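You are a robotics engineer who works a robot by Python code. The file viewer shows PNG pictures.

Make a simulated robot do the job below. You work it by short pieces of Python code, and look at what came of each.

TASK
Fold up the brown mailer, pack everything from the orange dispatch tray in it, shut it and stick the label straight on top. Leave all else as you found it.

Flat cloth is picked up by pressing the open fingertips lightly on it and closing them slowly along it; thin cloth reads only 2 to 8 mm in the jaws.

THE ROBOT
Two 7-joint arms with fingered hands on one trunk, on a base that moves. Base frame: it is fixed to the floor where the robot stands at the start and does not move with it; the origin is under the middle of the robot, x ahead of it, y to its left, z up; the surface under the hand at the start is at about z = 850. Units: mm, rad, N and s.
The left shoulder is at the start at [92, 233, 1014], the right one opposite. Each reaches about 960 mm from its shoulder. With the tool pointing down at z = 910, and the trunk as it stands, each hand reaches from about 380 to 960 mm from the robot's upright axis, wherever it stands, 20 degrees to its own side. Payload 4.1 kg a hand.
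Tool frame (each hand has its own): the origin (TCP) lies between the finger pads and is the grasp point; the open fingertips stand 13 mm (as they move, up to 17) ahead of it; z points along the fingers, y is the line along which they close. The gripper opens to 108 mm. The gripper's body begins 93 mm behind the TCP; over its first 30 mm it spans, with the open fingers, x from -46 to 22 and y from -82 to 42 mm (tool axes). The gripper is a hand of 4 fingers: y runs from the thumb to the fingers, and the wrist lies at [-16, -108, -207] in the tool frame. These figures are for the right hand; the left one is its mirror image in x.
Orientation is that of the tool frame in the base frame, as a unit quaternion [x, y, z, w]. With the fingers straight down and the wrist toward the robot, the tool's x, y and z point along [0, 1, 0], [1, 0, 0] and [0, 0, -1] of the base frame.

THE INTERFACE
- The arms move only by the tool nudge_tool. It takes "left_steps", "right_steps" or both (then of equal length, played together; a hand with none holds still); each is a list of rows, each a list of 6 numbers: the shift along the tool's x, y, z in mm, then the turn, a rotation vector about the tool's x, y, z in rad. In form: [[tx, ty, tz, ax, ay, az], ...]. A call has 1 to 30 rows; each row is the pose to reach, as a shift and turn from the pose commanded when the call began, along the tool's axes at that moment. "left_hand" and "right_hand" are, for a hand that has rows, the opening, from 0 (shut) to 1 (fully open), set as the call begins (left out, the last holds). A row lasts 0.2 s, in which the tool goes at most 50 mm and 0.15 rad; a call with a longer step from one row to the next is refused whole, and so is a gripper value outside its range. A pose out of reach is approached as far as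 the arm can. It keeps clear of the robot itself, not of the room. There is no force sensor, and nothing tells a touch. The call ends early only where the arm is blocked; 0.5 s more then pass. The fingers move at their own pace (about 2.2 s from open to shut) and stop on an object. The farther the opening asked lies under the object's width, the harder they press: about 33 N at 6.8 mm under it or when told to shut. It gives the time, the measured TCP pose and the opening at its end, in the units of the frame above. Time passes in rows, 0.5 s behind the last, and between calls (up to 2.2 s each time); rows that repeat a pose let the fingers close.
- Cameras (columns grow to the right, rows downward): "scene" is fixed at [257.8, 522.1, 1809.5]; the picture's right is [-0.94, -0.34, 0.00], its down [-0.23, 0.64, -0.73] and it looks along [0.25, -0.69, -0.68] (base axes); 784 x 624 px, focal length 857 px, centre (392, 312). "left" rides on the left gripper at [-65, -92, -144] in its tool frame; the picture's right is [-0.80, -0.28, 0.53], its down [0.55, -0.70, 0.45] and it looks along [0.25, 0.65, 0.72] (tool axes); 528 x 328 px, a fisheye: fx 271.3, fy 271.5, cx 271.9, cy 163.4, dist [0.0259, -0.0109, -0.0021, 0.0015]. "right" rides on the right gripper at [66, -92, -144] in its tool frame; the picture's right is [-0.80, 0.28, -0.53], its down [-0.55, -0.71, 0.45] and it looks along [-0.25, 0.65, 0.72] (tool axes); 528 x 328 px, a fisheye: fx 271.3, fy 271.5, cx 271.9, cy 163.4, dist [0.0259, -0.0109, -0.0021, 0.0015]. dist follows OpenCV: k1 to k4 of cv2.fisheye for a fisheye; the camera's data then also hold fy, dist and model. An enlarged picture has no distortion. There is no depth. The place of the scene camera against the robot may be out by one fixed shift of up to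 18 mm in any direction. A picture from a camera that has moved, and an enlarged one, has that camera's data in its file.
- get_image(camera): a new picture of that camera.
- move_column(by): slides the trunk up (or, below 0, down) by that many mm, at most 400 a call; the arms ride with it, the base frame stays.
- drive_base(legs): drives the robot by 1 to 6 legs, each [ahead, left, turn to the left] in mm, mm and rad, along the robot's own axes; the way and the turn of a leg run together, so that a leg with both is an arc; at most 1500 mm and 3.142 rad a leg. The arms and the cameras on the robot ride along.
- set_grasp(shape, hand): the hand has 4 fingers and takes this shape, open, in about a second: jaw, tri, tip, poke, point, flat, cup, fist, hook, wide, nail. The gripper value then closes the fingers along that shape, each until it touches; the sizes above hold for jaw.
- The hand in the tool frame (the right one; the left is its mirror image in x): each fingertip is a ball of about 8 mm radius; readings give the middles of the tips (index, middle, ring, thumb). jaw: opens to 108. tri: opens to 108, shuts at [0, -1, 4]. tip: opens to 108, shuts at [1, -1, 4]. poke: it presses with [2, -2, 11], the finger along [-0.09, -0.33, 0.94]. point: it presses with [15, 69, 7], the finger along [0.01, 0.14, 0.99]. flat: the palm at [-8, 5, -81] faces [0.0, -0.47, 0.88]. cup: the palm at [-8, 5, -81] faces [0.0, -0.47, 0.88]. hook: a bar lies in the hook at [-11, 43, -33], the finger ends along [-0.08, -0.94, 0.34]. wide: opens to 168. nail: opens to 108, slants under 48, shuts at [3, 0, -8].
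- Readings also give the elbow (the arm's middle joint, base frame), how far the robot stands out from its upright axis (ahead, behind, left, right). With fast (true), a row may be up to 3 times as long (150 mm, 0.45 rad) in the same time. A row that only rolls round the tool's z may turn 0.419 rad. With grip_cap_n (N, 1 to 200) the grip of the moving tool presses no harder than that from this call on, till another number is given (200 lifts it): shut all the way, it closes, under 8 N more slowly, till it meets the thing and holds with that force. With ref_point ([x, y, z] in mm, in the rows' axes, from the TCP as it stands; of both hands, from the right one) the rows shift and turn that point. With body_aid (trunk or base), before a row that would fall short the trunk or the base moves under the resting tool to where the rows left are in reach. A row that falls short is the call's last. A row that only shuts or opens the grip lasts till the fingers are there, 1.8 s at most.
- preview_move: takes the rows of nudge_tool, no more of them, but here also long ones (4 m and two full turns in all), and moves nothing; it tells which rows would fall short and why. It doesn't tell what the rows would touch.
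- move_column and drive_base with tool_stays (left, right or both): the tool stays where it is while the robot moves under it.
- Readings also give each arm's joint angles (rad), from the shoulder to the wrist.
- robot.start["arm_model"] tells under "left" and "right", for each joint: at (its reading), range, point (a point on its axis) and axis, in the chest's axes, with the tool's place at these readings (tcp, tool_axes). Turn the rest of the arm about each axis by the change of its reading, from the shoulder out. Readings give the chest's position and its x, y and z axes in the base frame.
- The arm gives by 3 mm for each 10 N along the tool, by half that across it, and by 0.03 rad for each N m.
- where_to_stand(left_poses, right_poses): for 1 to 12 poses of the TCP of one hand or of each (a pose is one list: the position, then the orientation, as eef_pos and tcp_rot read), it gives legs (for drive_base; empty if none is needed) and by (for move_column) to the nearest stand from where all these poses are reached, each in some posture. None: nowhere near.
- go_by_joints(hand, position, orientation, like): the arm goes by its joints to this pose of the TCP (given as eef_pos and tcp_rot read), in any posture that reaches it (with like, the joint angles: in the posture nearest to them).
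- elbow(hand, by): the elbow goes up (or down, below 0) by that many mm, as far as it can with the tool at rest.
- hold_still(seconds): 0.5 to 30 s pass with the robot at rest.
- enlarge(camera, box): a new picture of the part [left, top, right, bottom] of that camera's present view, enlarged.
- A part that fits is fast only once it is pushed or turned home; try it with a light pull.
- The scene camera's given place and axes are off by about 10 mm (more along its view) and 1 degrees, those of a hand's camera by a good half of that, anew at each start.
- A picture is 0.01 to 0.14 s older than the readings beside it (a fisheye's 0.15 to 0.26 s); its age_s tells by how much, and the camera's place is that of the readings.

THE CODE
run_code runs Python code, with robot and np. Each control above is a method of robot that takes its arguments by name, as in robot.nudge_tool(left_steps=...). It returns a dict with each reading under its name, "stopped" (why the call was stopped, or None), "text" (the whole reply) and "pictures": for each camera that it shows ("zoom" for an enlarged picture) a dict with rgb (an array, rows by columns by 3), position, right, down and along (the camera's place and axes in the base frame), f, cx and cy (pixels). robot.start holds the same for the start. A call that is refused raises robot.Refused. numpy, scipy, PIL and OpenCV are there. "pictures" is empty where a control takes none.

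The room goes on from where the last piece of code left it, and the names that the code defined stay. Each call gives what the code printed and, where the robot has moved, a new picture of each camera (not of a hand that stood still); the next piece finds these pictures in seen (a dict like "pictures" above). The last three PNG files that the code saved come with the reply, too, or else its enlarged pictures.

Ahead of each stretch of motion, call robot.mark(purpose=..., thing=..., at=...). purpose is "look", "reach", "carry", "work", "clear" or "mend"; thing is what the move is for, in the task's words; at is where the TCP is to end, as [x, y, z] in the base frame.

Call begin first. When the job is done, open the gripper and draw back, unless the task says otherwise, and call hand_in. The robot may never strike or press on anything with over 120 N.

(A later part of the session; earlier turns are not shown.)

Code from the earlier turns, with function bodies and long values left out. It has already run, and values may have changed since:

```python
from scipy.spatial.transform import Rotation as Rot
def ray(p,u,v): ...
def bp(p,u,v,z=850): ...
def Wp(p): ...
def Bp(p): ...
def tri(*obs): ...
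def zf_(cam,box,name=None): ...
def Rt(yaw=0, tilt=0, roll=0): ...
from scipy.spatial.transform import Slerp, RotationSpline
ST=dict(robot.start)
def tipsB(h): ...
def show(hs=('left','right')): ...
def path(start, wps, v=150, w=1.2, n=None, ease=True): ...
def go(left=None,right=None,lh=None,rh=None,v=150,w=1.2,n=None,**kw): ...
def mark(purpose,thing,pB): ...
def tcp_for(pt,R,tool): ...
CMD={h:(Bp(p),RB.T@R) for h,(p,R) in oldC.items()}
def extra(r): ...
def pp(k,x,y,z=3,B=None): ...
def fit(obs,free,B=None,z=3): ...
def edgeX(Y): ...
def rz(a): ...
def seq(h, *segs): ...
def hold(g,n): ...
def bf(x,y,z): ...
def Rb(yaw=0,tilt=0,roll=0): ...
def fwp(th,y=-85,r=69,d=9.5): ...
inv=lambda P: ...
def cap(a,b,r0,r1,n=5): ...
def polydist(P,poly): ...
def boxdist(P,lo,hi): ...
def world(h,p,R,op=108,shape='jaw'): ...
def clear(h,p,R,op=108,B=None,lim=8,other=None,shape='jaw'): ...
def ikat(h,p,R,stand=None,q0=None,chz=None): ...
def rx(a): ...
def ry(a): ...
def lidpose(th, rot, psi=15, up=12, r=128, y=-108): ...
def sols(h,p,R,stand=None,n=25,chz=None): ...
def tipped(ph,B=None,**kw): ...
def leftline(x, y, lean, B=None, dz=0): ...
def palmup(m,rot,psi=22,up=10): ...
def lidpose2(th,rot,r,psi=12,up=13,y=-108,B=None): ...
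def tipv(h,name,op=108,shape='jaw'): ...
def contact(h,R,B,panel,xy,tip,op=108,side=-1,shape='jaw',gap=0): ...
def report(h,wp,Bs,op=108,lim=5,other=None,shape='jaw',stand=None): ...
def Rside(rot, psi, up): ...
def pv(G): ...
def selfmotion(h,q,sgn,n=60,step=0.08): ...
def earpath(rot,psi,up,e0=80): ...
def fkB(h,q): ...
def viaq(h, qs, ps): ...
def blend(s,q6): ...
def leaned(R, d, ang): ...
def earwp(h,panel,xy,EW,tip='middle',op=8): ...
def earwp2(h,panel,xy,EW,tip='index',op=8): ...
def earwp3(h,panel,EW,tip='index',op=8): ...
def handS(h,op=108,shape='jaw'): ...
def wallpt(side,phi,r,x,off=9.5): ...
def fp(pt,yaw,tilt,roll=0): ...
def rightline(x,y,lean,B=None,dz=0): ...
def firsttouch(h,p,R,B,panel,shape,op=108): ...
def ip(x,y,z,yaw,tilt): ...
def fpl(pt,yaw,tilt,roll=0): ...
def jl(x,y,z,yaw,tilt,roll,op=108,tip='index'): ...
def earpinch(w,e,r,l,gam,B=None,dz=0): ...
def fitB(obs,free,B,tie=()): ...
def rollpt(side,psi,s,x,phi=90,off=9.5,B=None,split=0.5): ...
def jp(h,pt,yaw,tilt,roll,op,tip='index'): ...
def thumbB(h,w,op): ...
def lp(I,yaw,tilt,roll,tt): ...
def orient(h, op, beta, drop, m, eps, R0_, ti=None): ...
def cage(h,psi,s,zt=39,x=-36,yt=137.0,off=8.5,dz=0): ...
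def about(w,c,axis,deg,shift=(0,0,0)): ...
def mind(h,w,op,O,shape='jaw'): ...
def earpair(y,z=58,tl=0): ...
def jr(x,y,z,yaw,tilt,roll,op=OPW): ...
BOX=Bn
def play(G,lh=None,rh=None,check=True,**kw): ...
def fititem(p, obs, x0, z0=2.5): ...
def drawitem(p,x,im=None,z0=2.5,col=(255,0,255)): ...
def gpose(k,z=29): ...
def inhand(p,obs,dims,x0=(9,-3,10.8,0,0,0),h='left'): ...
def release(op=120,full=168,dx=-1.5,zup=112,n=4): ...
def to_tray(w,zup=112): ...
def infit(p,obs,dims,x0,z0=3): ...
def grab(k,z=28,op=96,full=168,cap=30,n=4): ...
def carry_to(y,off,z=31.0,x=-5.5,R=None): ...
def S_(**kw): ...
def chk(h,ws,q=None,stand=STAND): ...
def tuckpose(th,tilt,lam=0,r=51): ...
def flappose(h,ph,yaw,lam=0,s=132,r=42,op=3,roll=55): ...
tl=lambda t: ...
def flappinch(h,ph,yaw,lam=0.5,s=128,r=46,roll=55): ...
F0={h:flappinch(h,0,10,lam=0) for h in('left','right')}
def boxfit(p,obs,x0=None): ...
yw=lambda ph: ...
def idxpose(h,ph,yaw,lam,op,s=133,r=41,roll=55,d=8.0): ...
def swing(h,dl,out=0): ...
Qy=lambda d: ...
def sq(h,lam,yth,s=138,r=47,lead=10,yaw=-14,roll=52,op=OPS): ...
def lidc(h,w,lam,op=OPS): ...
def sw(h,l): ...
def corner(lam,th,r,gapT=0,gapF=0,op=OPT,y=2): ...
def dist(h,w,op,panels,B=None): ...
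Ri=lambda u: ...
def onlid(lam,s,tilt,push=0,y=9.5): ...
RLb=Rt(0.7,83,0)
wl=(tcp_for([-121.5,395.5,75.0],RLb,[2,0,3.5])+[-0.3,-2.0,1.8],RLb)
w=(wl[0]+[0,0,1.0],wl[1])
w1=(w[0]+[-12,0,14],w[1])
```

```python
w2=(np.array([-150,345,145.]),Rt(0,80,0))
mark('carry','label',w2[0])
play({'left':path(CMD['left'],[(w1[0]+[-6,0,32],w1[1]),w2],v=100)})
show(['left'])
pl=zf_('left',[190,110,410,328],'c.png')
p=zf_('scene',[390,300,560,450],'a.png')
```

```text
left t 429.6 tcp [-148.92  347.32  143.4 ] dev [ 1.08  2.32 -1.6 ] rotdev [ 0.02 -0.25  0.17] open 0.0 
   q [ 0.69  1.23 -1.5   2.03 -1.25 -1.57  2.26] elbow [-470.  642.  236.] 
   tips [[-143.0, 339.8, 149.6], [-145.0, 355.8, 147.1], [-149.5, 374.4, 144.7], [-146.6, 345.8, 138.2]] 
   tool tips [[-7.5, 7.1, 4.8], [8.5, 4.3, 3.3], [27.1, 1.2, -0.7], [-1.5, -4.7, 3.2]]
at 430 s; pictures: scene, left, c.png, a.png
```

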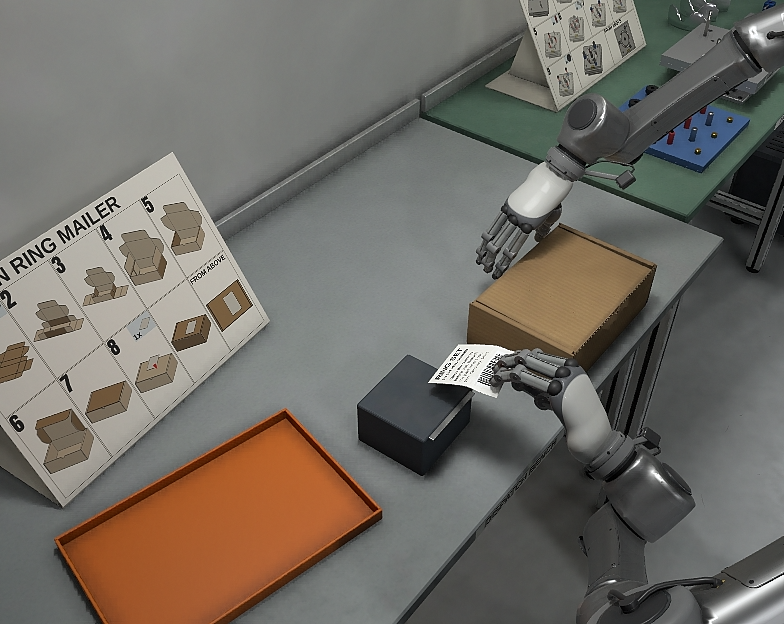

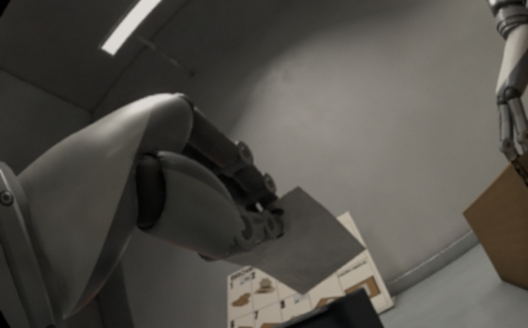

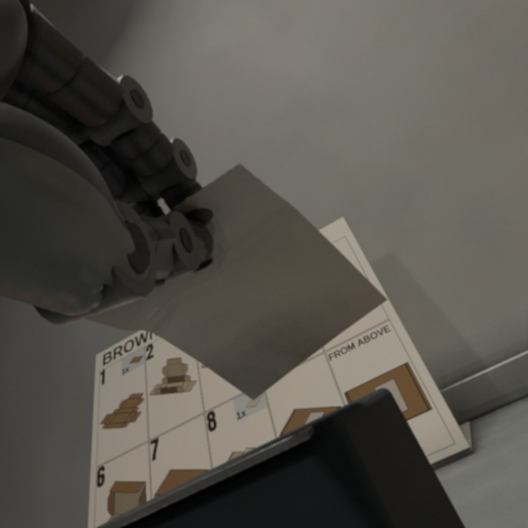

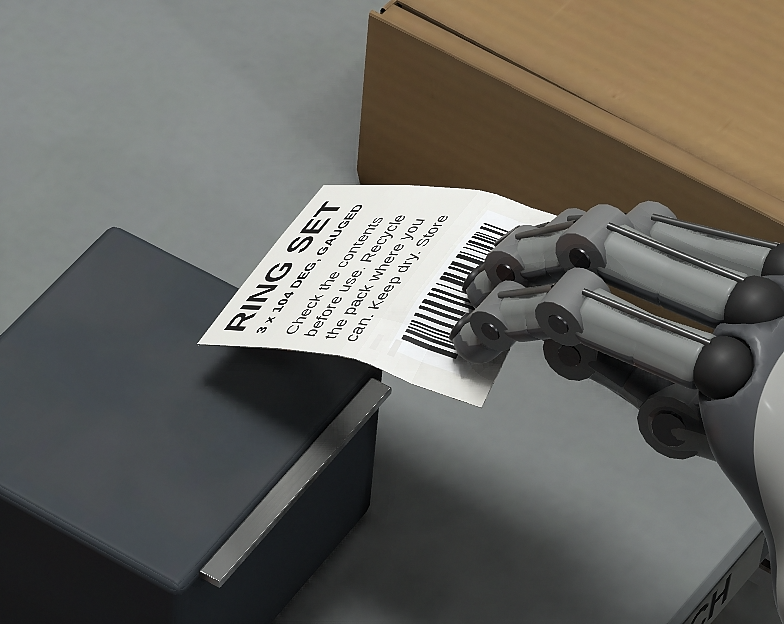

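```python
def triB(*o):
    X=tri(*o); return Bp(X),[round(float(np.linalg.norm(np.cross(ray(p_,u,v),X-p_['position']))),1) for p_,u,v in o]
FL=triB((p,198,344.5),(pl,254,399)); FR=triB((p,324,185),(pl,386,299)); print(FL,FR,np.linalg.norm(FL[0]-FR[0]))
d=FL[0]-FR[0]; print('far edge yaw',np.degrees(np.arctan2(-d[0],d[1])),'roll',np.degrees(np.arcsin(d[2]/np.linalg.norm(d))),'mid',(FL[0]+FR[0])/2)
for z in(135,140,145): print(z,'nearL',Bp(bp(p,482,406,850+z)).round(1),'kinkL',Bp(bp(p,366,363,850+z)).round(1),'kinkR',Bp(bp(p,478,189,850+z)).round(1))
print('kinkR',triB((p,478,189),(pl,296,207)))
pr=zf_('right',[240,0,400,120],'b.png')
```

```text
(array([-58.17, 382.97,  91.98]), [0.5, 0.5]) (array([-56.33, 308.16, 103.52]), [0.8, 0.8]) 75.71876037593255
far edge yaw 1.404345274134797 roll -8.769098227776206 mid [-57.25 345.57  97.75]
135 nearL [-162.5  386.2  135. ] kinkL [-125.1  392.2  135. ] kinkR [-112.8  307.4  135. ]
140 nearL [-164.5  390.4  140. ] kinkL [-127.4  396.3  140. ] kinkR [-115.2  312.   140. ]
145 nearL [-166.5  394.5  145. ] kinkL [-129.6  400.4  145. ] kinkR [-117.5  316.7  145. ]
kinkR (array([-115.24,  312.42,  139.99]), [0.3, 0.3])
at 430 s; pictures: b.png
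```

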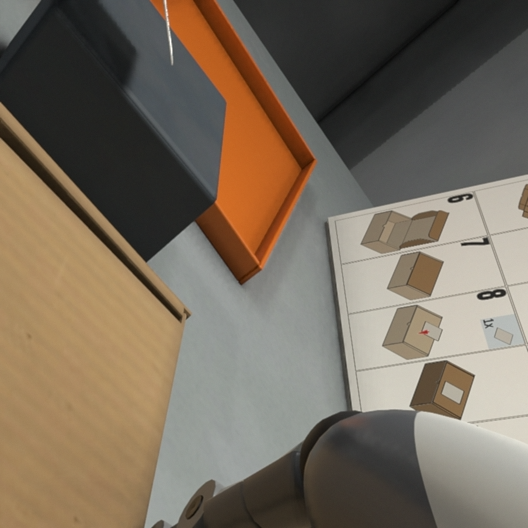

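```python
BOX.update(x=-104.1,y=79.9,a=-2.6); ex=rz(BOX['a'])@np.array([1.,0,0]); ey=rz(BOX['a'])@np.array([0,1.,0])
def align(FLp,FRp,target,gain=1.0):
    d=FLp-FRp; d/=np.linalg.norm(d); Q=Rot.from_rotvec(gain*np.cross(d,ey)/max(np.linalg.norm(np.cross(d,ey)),1e-9)*np.arccos(np.clip(d@ey,-1,1))).as_matrix()
    mid=(FLp+FRp)/2; pc_,Rc_=CMD['left']
    return target+Q@(pc_-mid),Q@Rc_
wh=align(FL[0],FR[0],bf(56,0,101))
print(inv(wh[0]).round(1),(rz(-BOX['a'])@wh[1]).round(2))
gl=path(CMD['left'],[(np.r_[wh[0][0]-8,230,158],Slerp([0,1],Rot.from_matrix([CMD['left'][1],wh[1]]))(0.5).as_matrix()),wh],v=130)
RP=Qy(4)@Rb(83,0,0); wait=(bf(108,-6,135),RP)
gr=path(CMD['right'],[(bf(113,-30,100),CMD['right'][1]),wait],n=len(gl))
print(len(gl),pv({'left':gl,'right':gr}),[(i,c) for i,w_ in enumerate(gl) for c in clear('left',*w_,0,lim=10)],mind('left',wh,0,world('right',*wait,30)))
mark('carry','label',wh[0])
play({'left':gl,'right':gr},rh=28/108)
show()
pl=zf_('left',[190,110,410,328],'c.png')
p=zf_('scene',[490,200,660,370],'a.png')
pr=zf_('right',[60,20,340,300],'b.png')
```

```text
[-37.   -5.5 147.5] [[ 0.02  0.17  0.99]
 [ 0.99 -0.15  0.  ]
 [ 0.15  0.97 -0.17]]
11 (True, 'every row is in reach') [] (115, 'middletip', 'index')
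left t 433.0 tcp [-141.95   77.33  148.3 ] dev [-0.65  1.27  0.84] rotdev [-0.29  0.09  0.03] open 0.0 
   q [ 0.88  0.6  -1.53  1.88 -1.16 -1.59  1.69] elbow [-347.  446.  131.] 
   tips [[-137.4, 68.0, 152.7], [-137.0, 85.8, 152.6], [-140.6, 103.9, 153.6], [-140.1, 76.5, 141.3]] 
   tool tips [[-8.2, 6.5, 4.1], [9.3, 3.7, 3.8], [27.1, 1.2, -0.7], [-1.7, -6.4, 3.1]]
right t 433.0 tcp [  4.51  67.39 136.8 ] dev [ 0.99 -1.62  1.8 ] rotdev [ 0.02 -0.15 -0.23] open 27.9 
   q [ 1.9   0.49 -2.37  1.07  0.23  0.72  1.57] elbow [-300. -194.  463.] 
   tips [[-0.1, 89.1, 131.9], [17.9, 88.2, 133.7], [34.9, 84.4, 137.7], [2.6, 44.3, 133.2]] 
   tool tips [[8.6, 20.6, 4.5], [-9.4, 22.8, 4.0], [-27.0, 21.9, 1.2], [-1.8, -23.1, 3.5]]
at 433 s; pictures: scene, right, left, c.png, a.png, b.png
```

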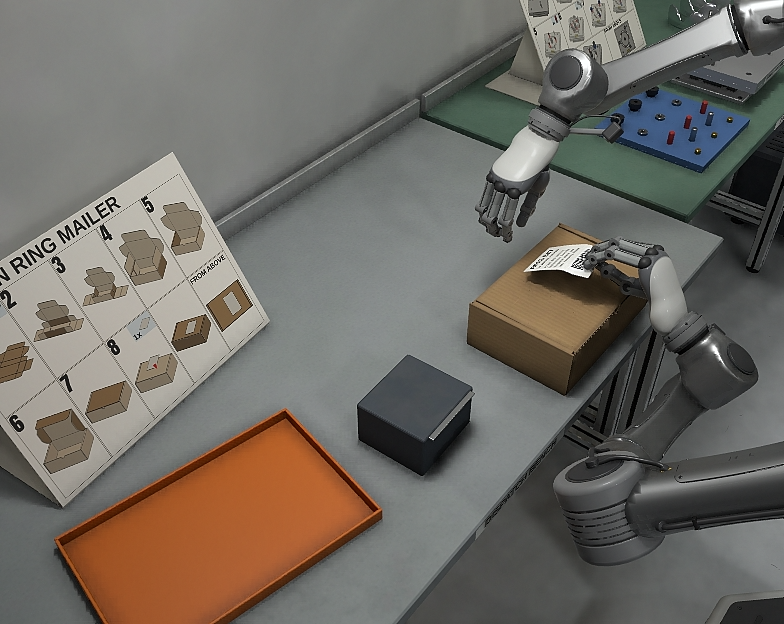

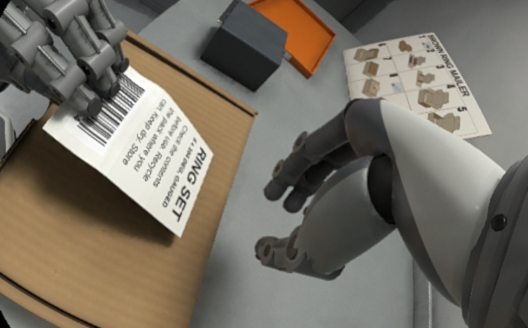

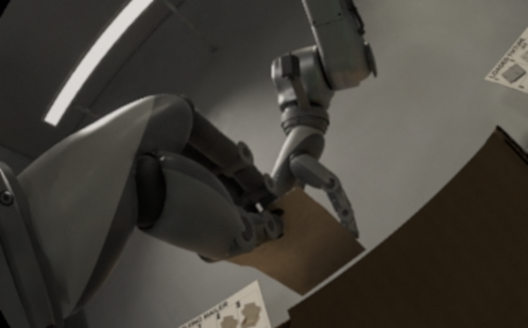

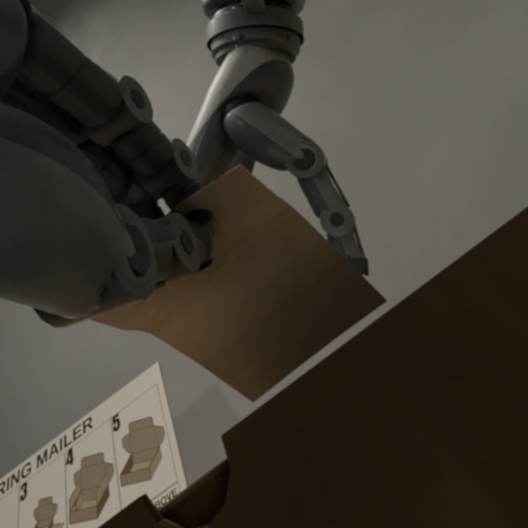

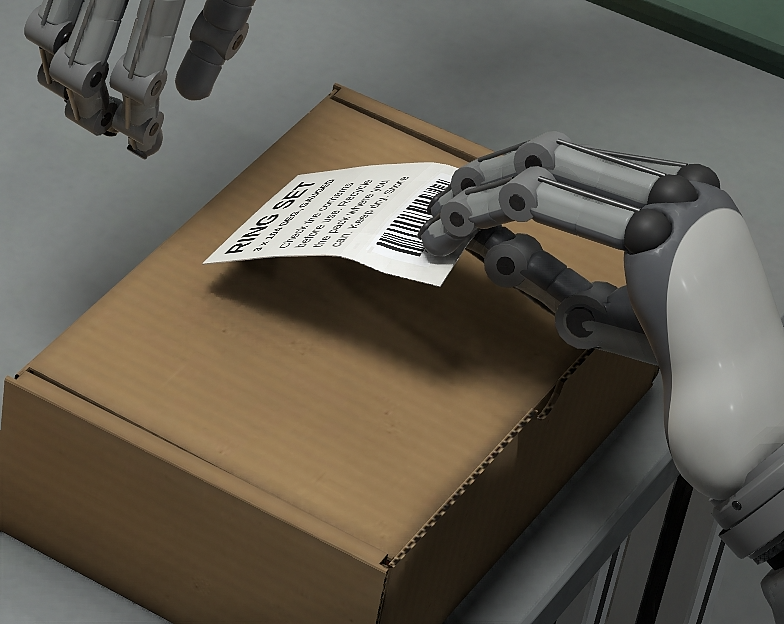

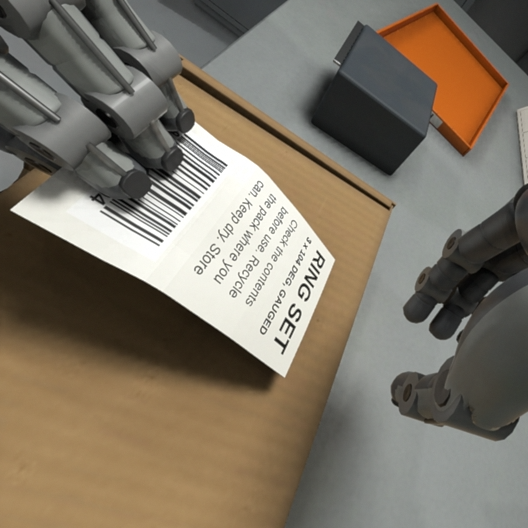

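```python
FL=triB((p,203,263),(pl,253,401),(pr,332,266)); FR=triB((p,297.5,175),(pl,386,300),(pr,284,377)); print(inv(FL[0]).round(1),FL[1],inv(FR[0]).round(1),FR[1],np.linalg.norm(FL[0]-FR[0]))
for nm,a,b in(('all',FL[0],FR[0]),('sc+r',triB((p,203,263),(pr,332,266))[0],triB((p,297.5,175),(pr,284,377))[0]),('sc+l',triB((p,203,263),(pl,253,401))[0],triB((p,297.5,175),(pl,386,300))[0])):
    d=inv(a)-inv(b); print(nm,'yaw',np.degrees(np.arctan2(-d[0],d[1])).round(1),'roll',np.degrees(np.arcsin(d[2]/np.linalg.norm(d))).round(1),'mid',inv((a+b)/2).round(1))
NR=triB((pl,241,165),(pr,10,209)); print('nearR',inv(NR[0]).round(1),NR[1])
KR=triB((p,437,163),(pl,298,210),(pr,145,291)); KL=triB((p,343,258),(pl,150,331),(pr,258,165)); print('kinks',inv(KR[0]).round(1),KR[1],inv(KL[0]).round(1),KL[1])
print('nearL',[inv(Bp(bp(p,440,286,850+z))).round(1) for z in(140,144)])
e=[inv(Bp(bp(pr,*uv,850+84.5))) for uv in[(391,210),(284,527)]]; d=e[0]-e[1]; print('back edge right cam',np.round(e,1),np.degrees(np.arctan2(-d[0],d[1])))
e=[inv(Bp(bp(p,*uv,850+84.5))) for uv in[(24,371),(333,95)]]; d=e[0]-e[1]; print('back edge scene',np.round(e,1),np.degrees(np.arctan2(-d[0],d[1])))
```

```text
[56.9 35.8 99.7] [1.1, 3.1, 2.8] [ 57.2 -38.6 101.2] [1.2, 1.1, 0.8] 74.41548358173614
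all yaw 0.2 roll -1.2 mid [ 57.   -1.4 100.5]
sc+r yaw -0.6 roll -2.4 mid [ 57.5  -2.9 100.4]
sc+l yaw 0.8 roll -0.2 mid [ 55.7  -0.4 101.1]
nearR [-45.4 -37.6 145.9] [0.7, 0.7]
kinks [ -5.2 -39.7 136.6] [1.1, 1.5, 1.2] [ -4.2  37.7 136. ] [2.1, 0.9, 2.2]
nearL [array([-46.4,  31.8, 140. ]), array([-48.3,  36.4, 144. ])]
back edge right cam [[ 87.7 121.1  84.5]
 [ 88.7 -94.4  84.5]] 0.25309734182422444
back edge scene [[  84.2  122.3   84.5]
 [  84.9 -120.4   84.5]] 0.15826212852252858
at 433 s; pictures: none, as the robot has not moved
```

```python
PIN=np.array([2,-1,3.5]); Lh=CMD['left']; pin0=Lh[0]+Lh[1]@PIN; print(inv(pin0).round(1))
def lay(dx,dz,dt,dy=1.0):
    R=Qy(-dt)@Lh[1]; return tcp_for(pin0+dx*ex+dy*ey+[0,0,dz],R,PIN),R
wA=[lay(0,-9,0,0.6),lay(0,-17,0),lay(-1,-23,6),lay(-2.5,-28,12)]
print([clear('left',*w,0,lim=8) for w in wA],clear('left',*lay(-5,-37,24),0,lim=8))
mark('carry','label',wA[-1][0])
play({'left':path(CMD['left'],wA,v=30)})
show(['left'])
p=zf_('scene',[490,200,660,370],'a.png')
pr=zf_('right',[30,20,310,300],'b.png')
```

```text
[-33.7  -3.4 146.2]
[[], [], [], []] []
left t 434.5 tcp [-143.68   77.84  118.9 ] dev [-0.27  0.67 -1.22] rotdev [-0.29 -0.01 -0.02] open 0.0 
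   q [ 0.84  0.6  -1.5   1.96 -0.98 -1.56  1.63] elbow [-358.  454.  125.] 
   tips [[-138.4, 68.5, 122.2], [-137.4, 86.6, 122.6], [-141.2, 104.4, 124.0], [-144.3, 77.5, 112.8]] 
   tool tips [[-8.2, 6.5, 4.1], [9.8, 4.2, 4.1], [27.1, 1.2, -0.7], [-1.2, -5.8, 1.7]]
at 435 s; pictures: scene, left, a.png, b.png
```

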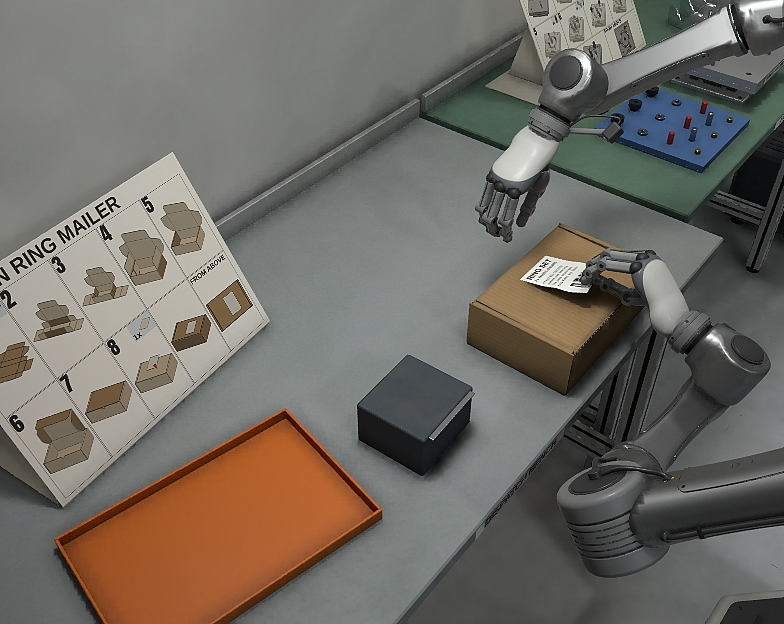

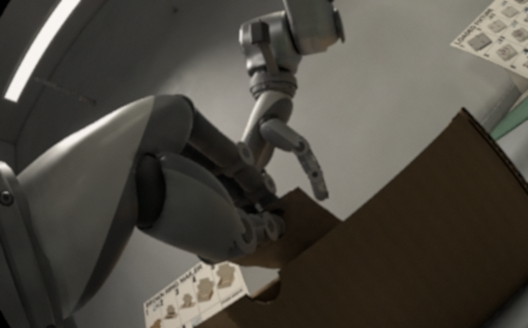

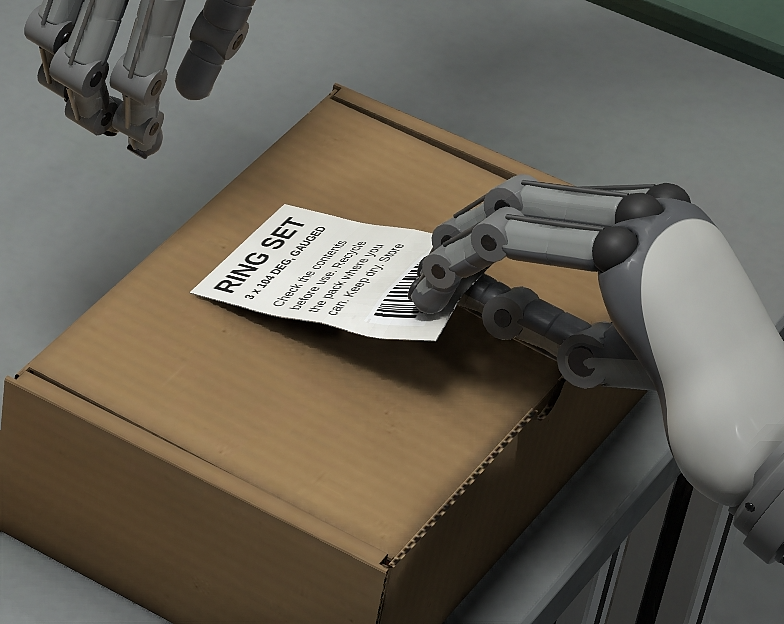

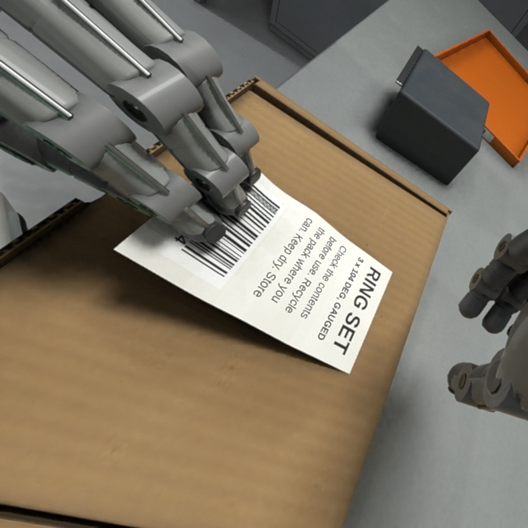

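```python
FL=triB((p,190.5,292),(pr,393,271)); FR=triB((p,285,205),(pr,349.5,374)); print(inv(FL[0]).round(1),FL[1],inv(FR[0]).round(1),FR[1],np.linalg.norm(FL[0]-FR[0]))
for nm,pp_,a,b in(('scene',p,(190.5,292),(285,205)),('right',pr,(393,271),(349.5,374))):
    A_=inv(Bp(bp(pp_,*a,850+85))); B_=inv(Bp(bp(pp_,*b,850+85))); d=A_-B_; print(nm,A_.round(1),B_.round(1),np.degrees(np.arctan2(-d[0],d[1])).round(1))
K=triB((p,372,224),(pr,218,313)); print('kinkR',inv(K[0]).round(1),K[1])
print(inv(tipsB('left')).round(1).tolist())
```

```text
[60.2 38.4 85.9] [1.7, 1.7] [ 61.1 -38.   84.8] [1.6, 1.6] 76.39218320677647
scene [58.8 37.7 85. ] [ 59.2 -37.6  85. ] 0.3
right [62.1 39.7 85. ] [ 62.6 -37.6  85. ] 0.4
kinkR [  3.3 -34.6 102.4] [12.0, 12.0]
[[-33.7, -12.9, 122.2], [-33.6, 5.2, 122.6], [-38.2, 22.8, 124.0], [-40.1, -4.2, 112.8]]
at 435 s; pictures: none, as the robot has not moved
```

```python
ti=np.array(ST['right_fingertips'][0]); tt=np.array(ST['right_fingertips'][3]); mid=(ti+tt)/2
RP=Qy(5)@Rb(78,-1,0)
wP=(tcp_for(bf(52,1,89.0),RP,mid)+[-0.8,1.2,-1.0],RP)
print(inv(wP[0]+np.array(ST['right_fingertips'])@RP.T).round(1).tolist())
gr=path(CMD['right'],[(wP[0]+[12,0,26],RP),(wP[0]+[0,0,9],RP),wP],n=8)
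wB=lay(-4,-35,22)
gl=path(CMD['left'],[wB],n=6)
print(mind('left',wB,0,world('right',*wP,28)),clear('left',*wB,0,lim=10))
mark('work','label: press its far end on',wP[0])
play({'left':gl,'right':gr})
show()
for h in F0: print(h,inv(tipsB(h)).round(1).tolist())
p=zf_('scene',[490,200,660,370],'a.png')
pr=zf_('right',[60,40,340,320],'b.png')
```

```text
[[50.7, 24.6, 87.1], [68.6, 23.0, 89.1], [85.4, 18.5, 93.4], [51.6, -20.3, 88.9]]
(57, 'index', 'cam') []
left t 436.6 tcp [-144.66   78.26  112.3 ] dev [-0.12  1.05 -1.31] rotdev [-0.03 -0.11 -0.01] open 0.0 
   q [ 0.85  0.61 -1.46  2.05 -0.78 -1.56  1.55] elbow [-355.  454.  126.] 
   tips [[-139.2, 68.3, 114.1], [-137.2, 85.9, 114.3], [-141.3, 104.7, 116.3], [-144.9, 78.6, 105.5]] 
   tool tips [[-8.9, 6.1, 4.0], [8.7, 4.1, 5.0], [26.9, 0.4, -0.2], [-0.6, -5.9, 3.3]]
right t 436.6 tcp [-49.77  78.91  98.  ] dev [-0.12 -1.26  5.72] rotdev [ 0.52  0.02 -0.29] open 29.1 
   q [ 1.89  0.57 -2.29  1.38  0.09  0.41  1.68] elbow [-306. -224.  472.] 
   tips [[-53.2, 100.5, 94.0], [-34.5, 98.5, 95.0], [-18.0, 93.1, 99.2], [-53.7, 56.1, 94.4]] 
   tool tips [[9.2, 19.9, 3.4], [-9.4, 22.8, 4.0], [-27.0, 21.9, 1.2], [-1.8, -23.1, 3.5]]
left [[-34.6, -13.2, 114.1], [-33.4, 4.5, 114.3], [-38.3, 23.0, 116.3], [-40.7, -3.2, 105.5]]
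right [[49.9, 22.9, 94.0], [68.7, 21.7, 95.0], [85.4, 17.1, 99.2], [51.4, -21.5, 94.4]]
at 437 s; pictures: scene, right, left, a.png, b.png
```

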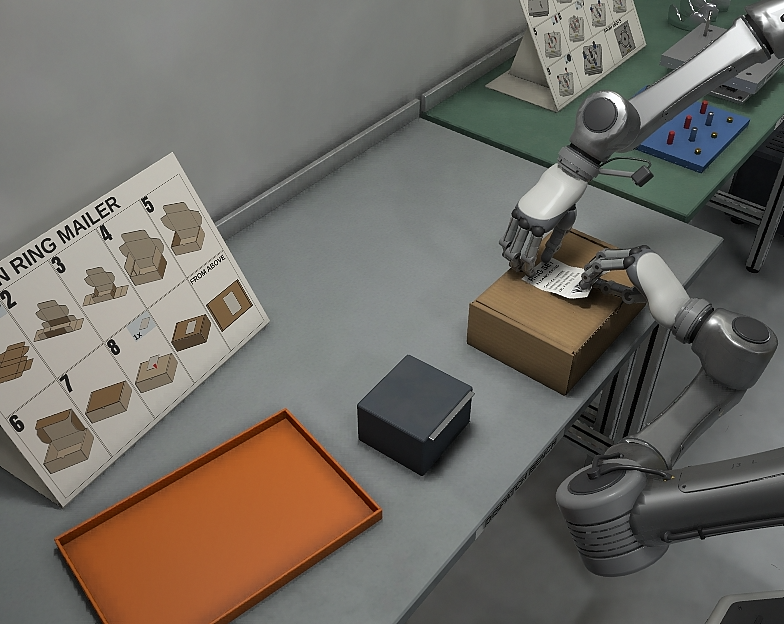

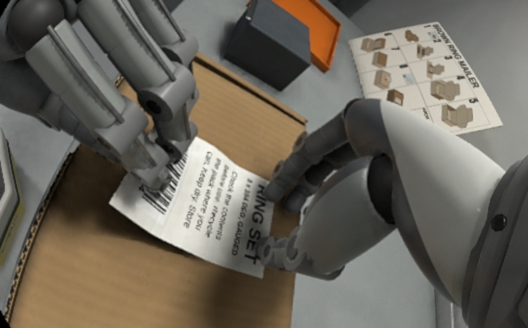

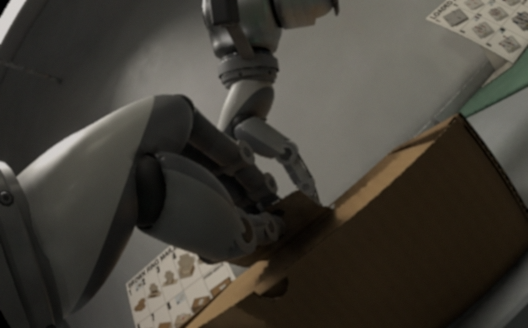

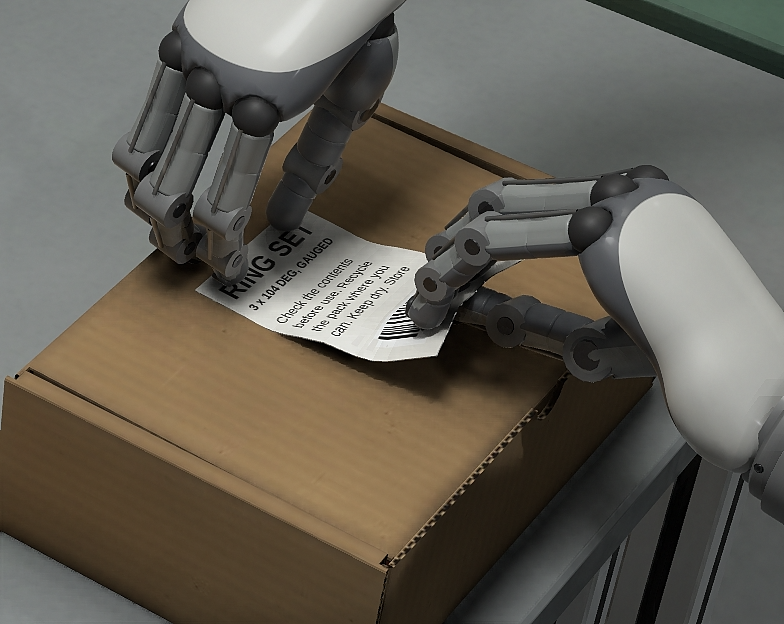

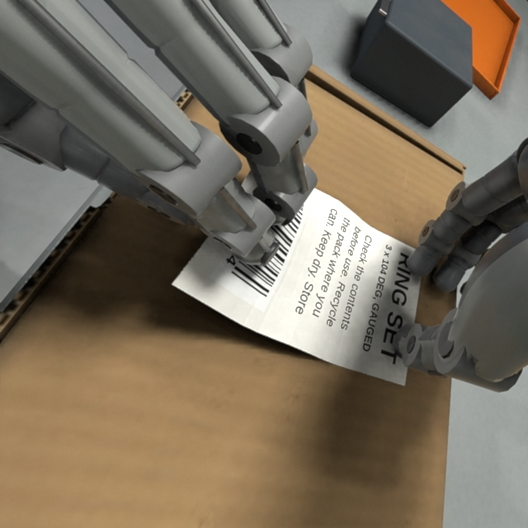

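```python
w=CMD['left']; w1=(w[0]+[0,0,2]-3*ex,w[1]); w2=(w[0]-42*ex+[0,0,8],w[1]); w3=(w[0]-62*ex+[0,0,24],w[1])
mark('clear','label',w3[0])
play({'left':path(w,[w1],n=4)},lh=18/168,check=False); print(ST['left_opening'],inv(tipsB('left')).round(1).tolist())
assert ST['left_opening']>10
go(left=[w2,w3],v=70)
show()
p=zf_('scene',[490,200,660,370],'a.png')
pr=zf_('right',[60,40,340,320],'b.png')
```

```text
18.2 [[-31.2, -14.1, 124.8], [-30.4, 3.3, 128.2], [-31.8, 20.9, 132.1], [-51.2, 0.5, 97.8]]
left t 440.5 tcp [-208.1    81.97  138.2 ] dev [-1.63  1.94  0.59] rotdev [ 0.02 -0.14 -0.1 ] open 19.1 
   q [ 0.82  0.58 -1.5   2.23 -0.84 -1.72  1.41] elbow [-362.  445.  112.] 
   tips [[-196.7, 70.3, 148.1], [-195.2, 87.7, 151.5], [-195.7, 105.3, 155.4], [-214.2, 85.7, 121.6]] 
   tool tips [[-8.7, 16.2, 4.9], [9.0, 16.8, 3.8], [26.8, 16.6, 0.7], [0.7, -17.7, 3.4]]
right t 440.5 tcp [-49.73  79.13  98.1 ] dev [-0.09 -1.04  5.82] rotdev [ 0.64 -0.21 -0.17] open 27.2 
   q [ 1.89  0.57 -2.29  1.38  0.09  0.41  1.68] elbow [-305. -220.  471.] 
   tips [[-52.1, 102.6, 91.7], [-34.5, 98.7, 95.2], [-18.0, 93.4, 99.5], [-53.6, 56.3, 94.5]] 
   tool tips [[8.8, 22.0, 5.9], [-9.4, 22.8, 4.0], [-27.0, 21.9, 1.2], [-1.8, -23.1, 3.5]]
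at 440 s; pictures: scene, left, a.png, b.png
```

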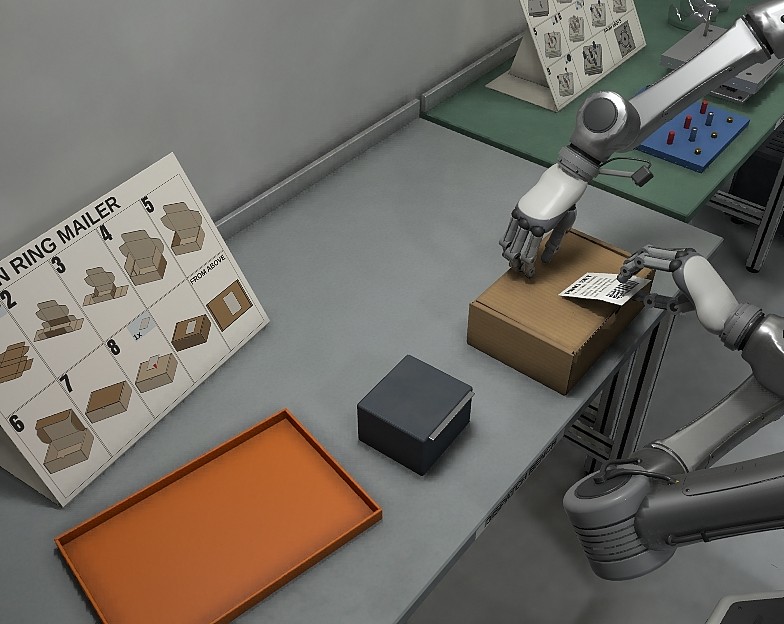

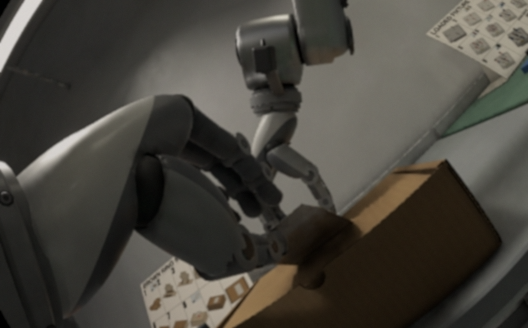

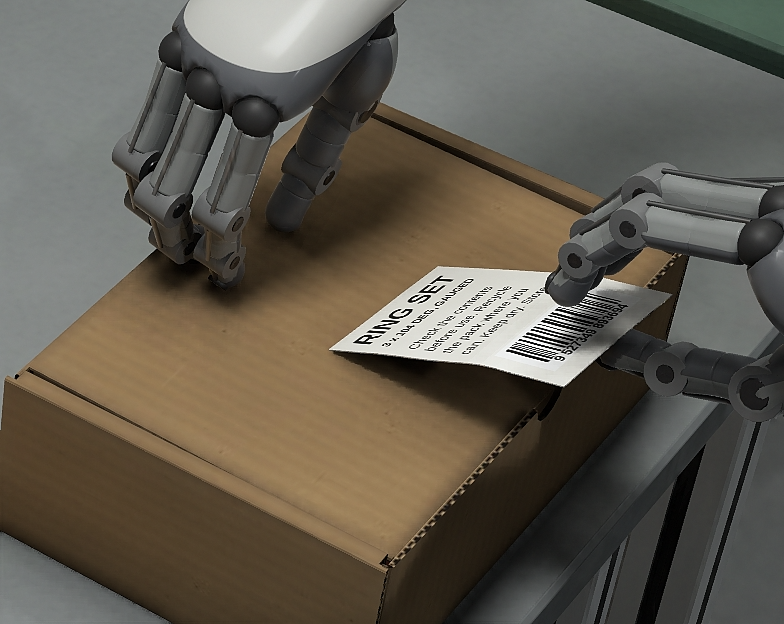

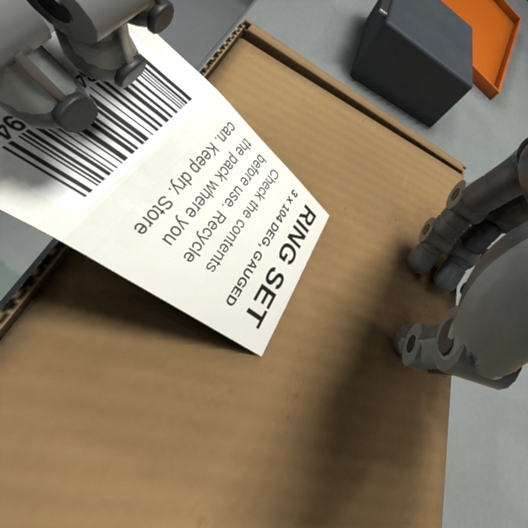

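```python
p=zf_('scene',[550,240,670,330],'a.png')
pr=zf_('right',[0,60,280,328],'b.png')
pl=zf_('left',[220,160,390,310],'c.png')
```

```text
at 440 s; pictures: a.png, b.png, c.png
```

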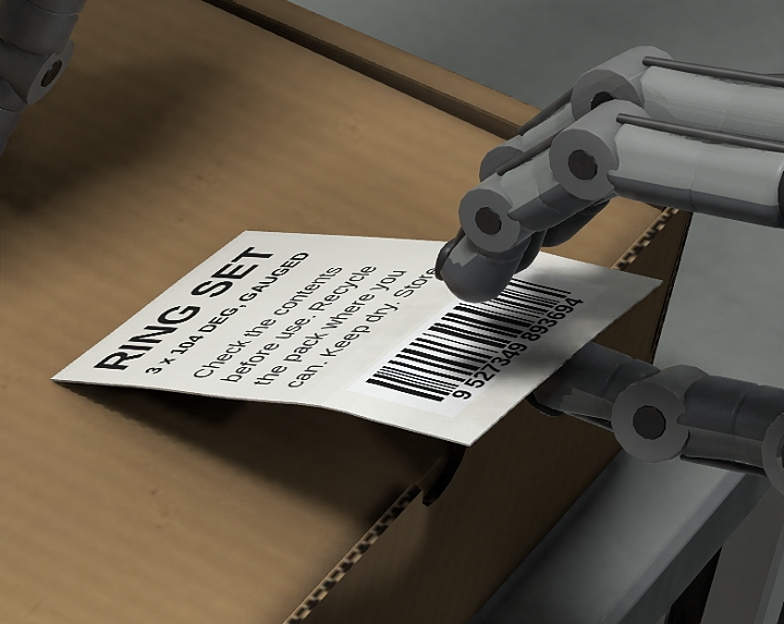

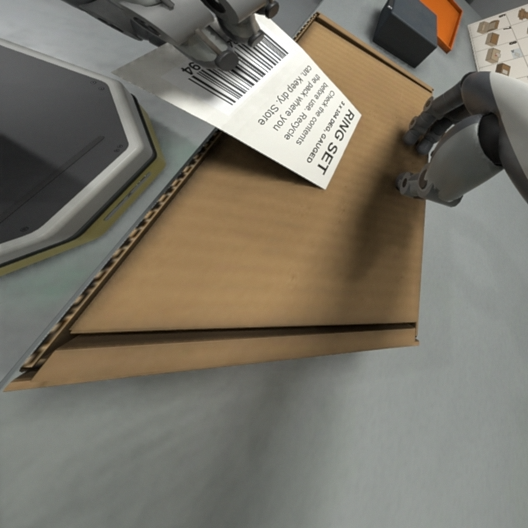

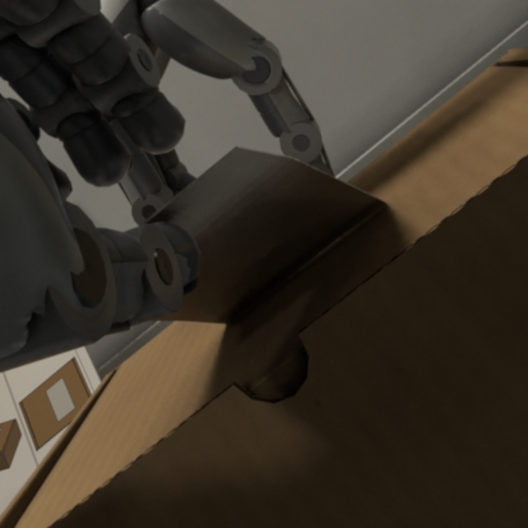

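```python
FL=triB((p,51,379),(pr,361.5,113),(pl,228,322)); FR=triB((p,247,231),(pr,325.5,190),(pl,388,205)); NR=triB((p,663,280),(pr,113,75),(pl,237,147))
for n_,X in(('FL',FL),('FR',FR),('NR',NR)): print(n_,inv(X[0]).round(1),X[1])
print('NL',[inv(Bp(bp(p,470,447,850+z))).round(1) for z in(120,125,130)])
print(inv(tipsB('left')).round(1).tolist(),inv(tipsB('right')).round(1).tolist())
print(extra({'text':ST.get('text','')}) if False else '')
```

```text
FL [-4.5 32.5 83. ] [1.2, 1.6, 1.9]
FR [-11.9 -44.   81.4] [2.0, 0.7, 2.2]
NR [-115.5  -32.9  128.7] [1.6, 0.6, 1.8]
NL [array([-104.8,   32.5,  120. ]), array([-106.8,   38.1,  125. ]), array([-108.8,   43.7,  130. ])]
[[-92.1, -13.8, 148.1], [-91.3, 3.6, 151.5], [-92.6, 21.2, 155.4], [-110.2, 0.8, 121.6]] [[50.9, 25.0, 91.7], [68.7, 22.0, 95.2], [85.4, 17.4, 99.5], [51.5, -21.3, 94.5]]
at 440 s; pictures: none, as the robot has not moved
```

```python
w=CMD['left']; wq=(w[0]-8*w[1][:,1],w[1])
mark('mend','label: take it up again',wq[0])
gr=path(CMD['right'],[(CMD['right'][0]+[0,0,18],CMD['right'][1]),(bf(100,-6,128),RP)],n=6)
play({'left':path(w,[wq],n=3)+[wq]*3,'right':gr},lh=0.0,grip_cap_n=9,check=False)
show(['left']); print(inv(tipsB('left')).round(1).tolist())
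p=zf_('scene',[550,240,670,330],'a.png')
pl=zf_('left',[220,160,390,310],'c.png')
```

```text
left t 442.3 tcp [-211.66   82.94  130.9 ] dev [-1.09  1.5   0.  ] rotdev [-0.01 -0.01  0.11] open 0.0 
   q [ 0.81  0.58 -1.51  2.23 -0.86 -1.72  1.41] elbow [-365.  446.  105.] 
   tips [[-207.9, 72.9, 131.5], [-204.4, 91.8, 134.5], [-207.4, 109.3, 134.2], [-212.7, 82.7, 123.3]] 
   tool tips [[-9.3, 4.2, 3.2], [10.1, 5.2, 4.0], [26.9, 0.3, 1.0], [-1.4, -6.9, 3.1]]
[[-103.4, -11.7, 131.5], [-100.7, 7.4, 134.5], [-104.5, 24.7, 134.2], [-108.7, -2.2, 123.3]]
at 442 s; pictures: scene, right, left, a.png, c.png
```

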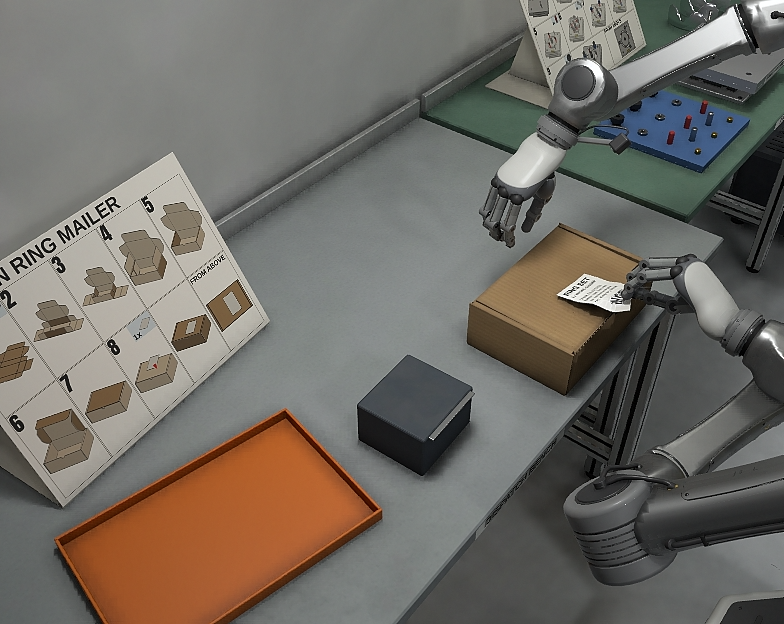

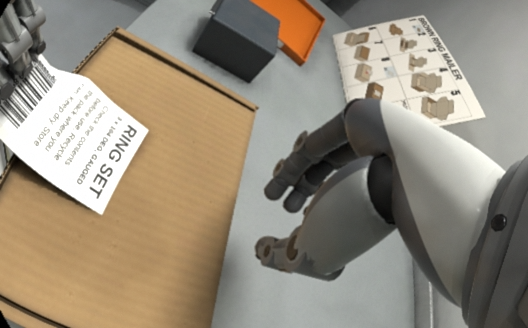

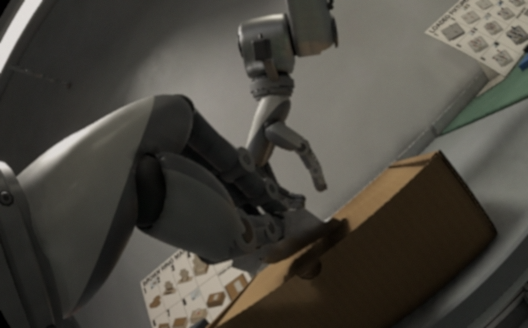

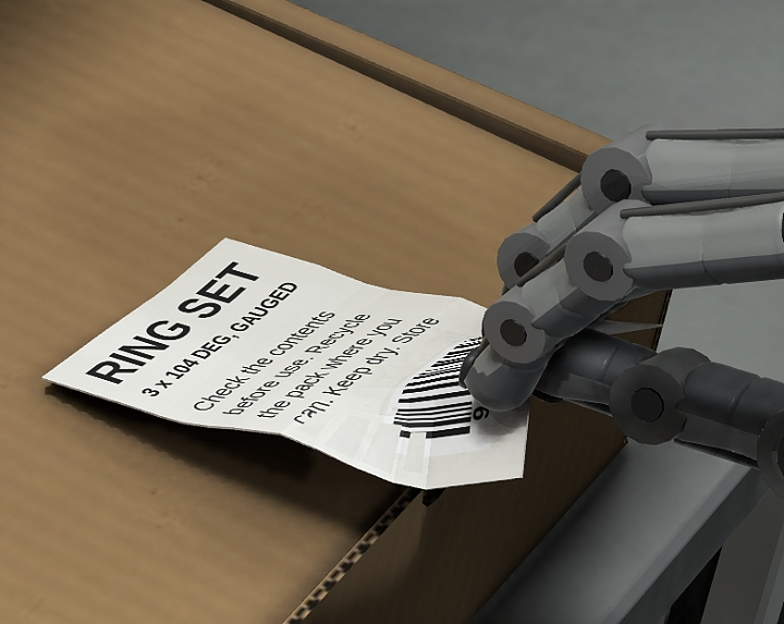

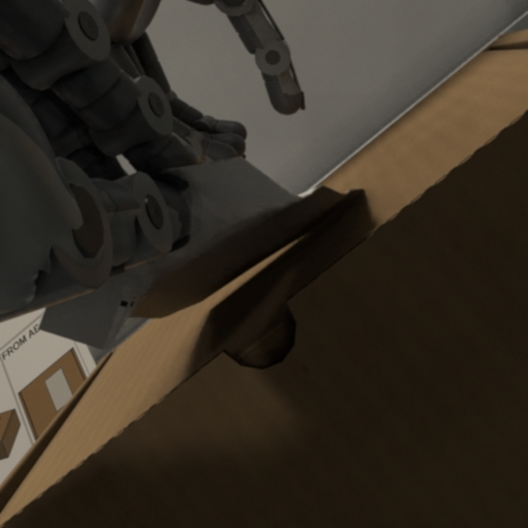

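```python
wa=lay(-68,4,8); wb=lay(-35,13,2); wc=lay(-2,11,-2)
mark('mend','label: back over the middle of the lid',wc[0])
go(left=[wa,wb,wc],v=70)
show(['left']); print(inv(tipsB('left')).round(1).tolist())
pl=zf_('left',[190,110,410,328],'c.png')
p=zf_('scene',[500,205,640,335],'a.png')
pr=zf_('right',[20,20,300,300],'b.png')
```

```text
left t 444.2 tcp [-142.54   79.87  157.2 ] dev [ 0.75  2.72 -1.14] rotdev [-0.29 -0.   -0.11] open 0.0 
   q [ 0.9   0.61 -1.55  1.88 -1.17 -1.62  1.7 ] elbow [-344.  451.  137.] 
   tips [[-139.4, 69.9, 159.5], [-137.3, 88.9, 163.3], [-139.8, 106.3, 161.3], [-140.4, 79.4, 149.8]] 
   tool tips [[-9.3, 4.2, 3.2], [10.1, 5.2, 4.0], [26.9, 0.3, 1.0], [-1.4, -6.9, 3.1]]
[[-34.9, -11.6, 159.5], [-33.5, 7.4, 163.3], [-36.8, 24.8, 161.3], [-36.3, -2.1, 149.8]]
at 444 s; pictures: scene, left, c.png, a.png, b.png
```

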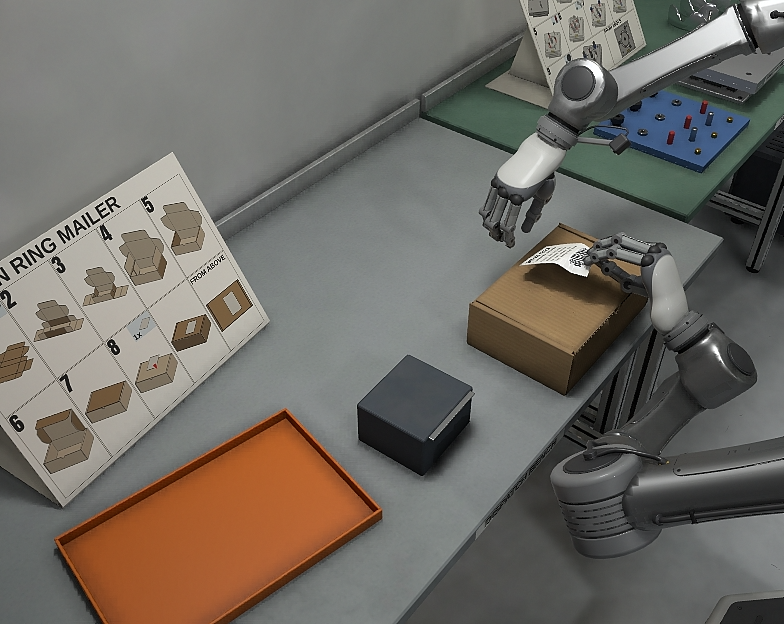

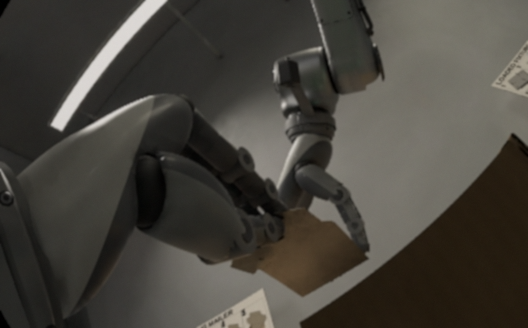

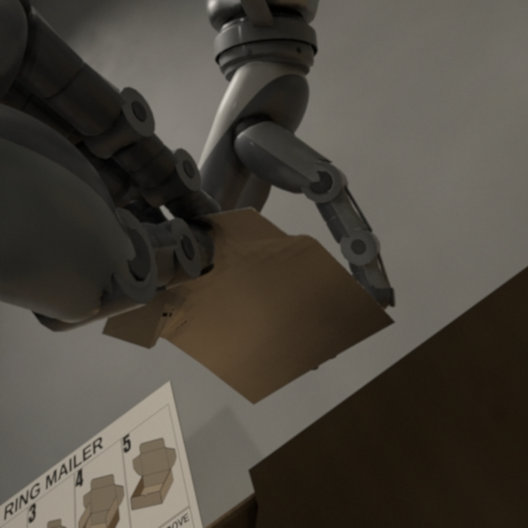

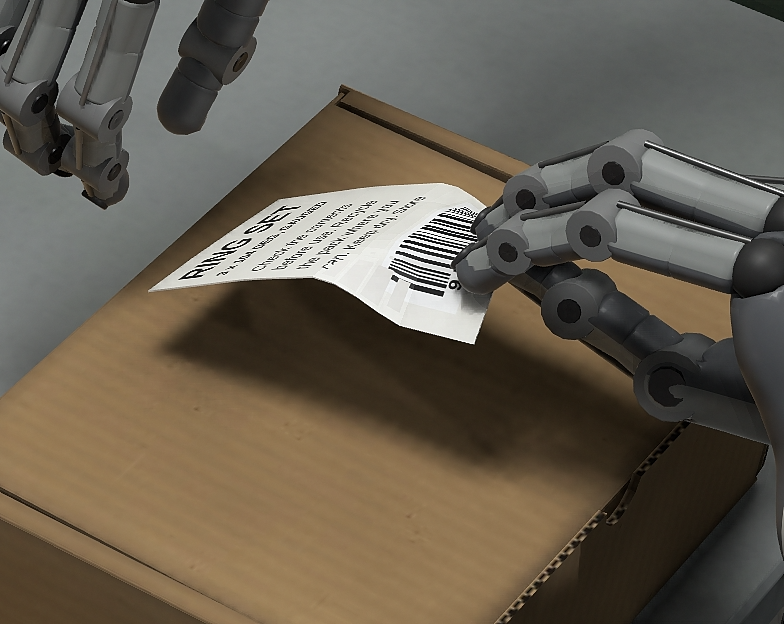

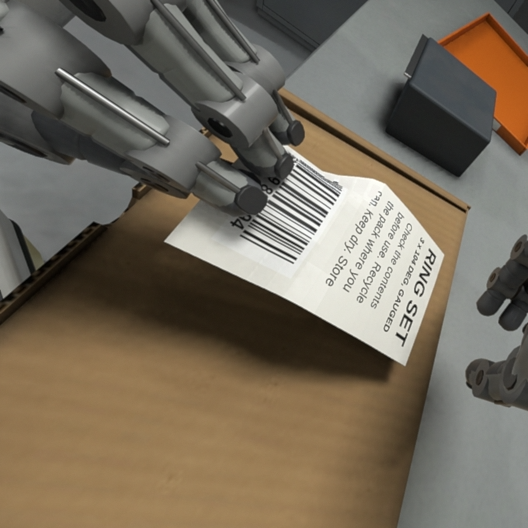

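```python
FL=triB((p,149,291),(pl,253,403),(pr,444,252)); FR=triB((p,280,197),(pl,395,322),(pr,405,366)); NR=triB((pl,249,207),(pr,164,241)); NL=triB((p,474,344),(pl,103,334))
for n_,X in(('FL',FL),('FR',FR),('NR',NR),('NL',NL)): print(n_,inv(X[0]).round(1),X[1])
d=inv(FL[0])-inv(FR[0]); print('yaw',np.degrees(np.arctan2(-d[0],d[1])).round(1),'roll',np.degrees(np.arcsin(d[2]/np.linalg.norm(d))).round(1),'mid',inv((FL[0]+FR[0])/2).round(1),np.linalg.norm(d))
K1=triB((p,313,277),(pl,159,337),(pr,383,180)); K2=triB((p,400,325),(pl,153,349)); print(inv(K1[0]).round(1),K1[1],inv(K2[0]).round(1),K2[1])
```

```text
FL [ 61.6  43.2 113.9] [1.4, 1.4, 1.4]
FR [ 59.9 -33.6 105.3] [1.8, 1.8, 0.9]
NR [-46.4 -29.5 141.3] [0.7, 0.7]
NL [-45.5  34.8 141.7] [1.7, 1.7]
yaw -1.3 roll 6.4 mid [ 60.7   4.8 109.6] 77.27019168444374
[  6.2  42.6 146.4] [1.4, 1.4, 0.5] [-20.6  33.8 135.6] [1.6, 1.6]
at 444 s; pictures: none, as the robot has not moved
```

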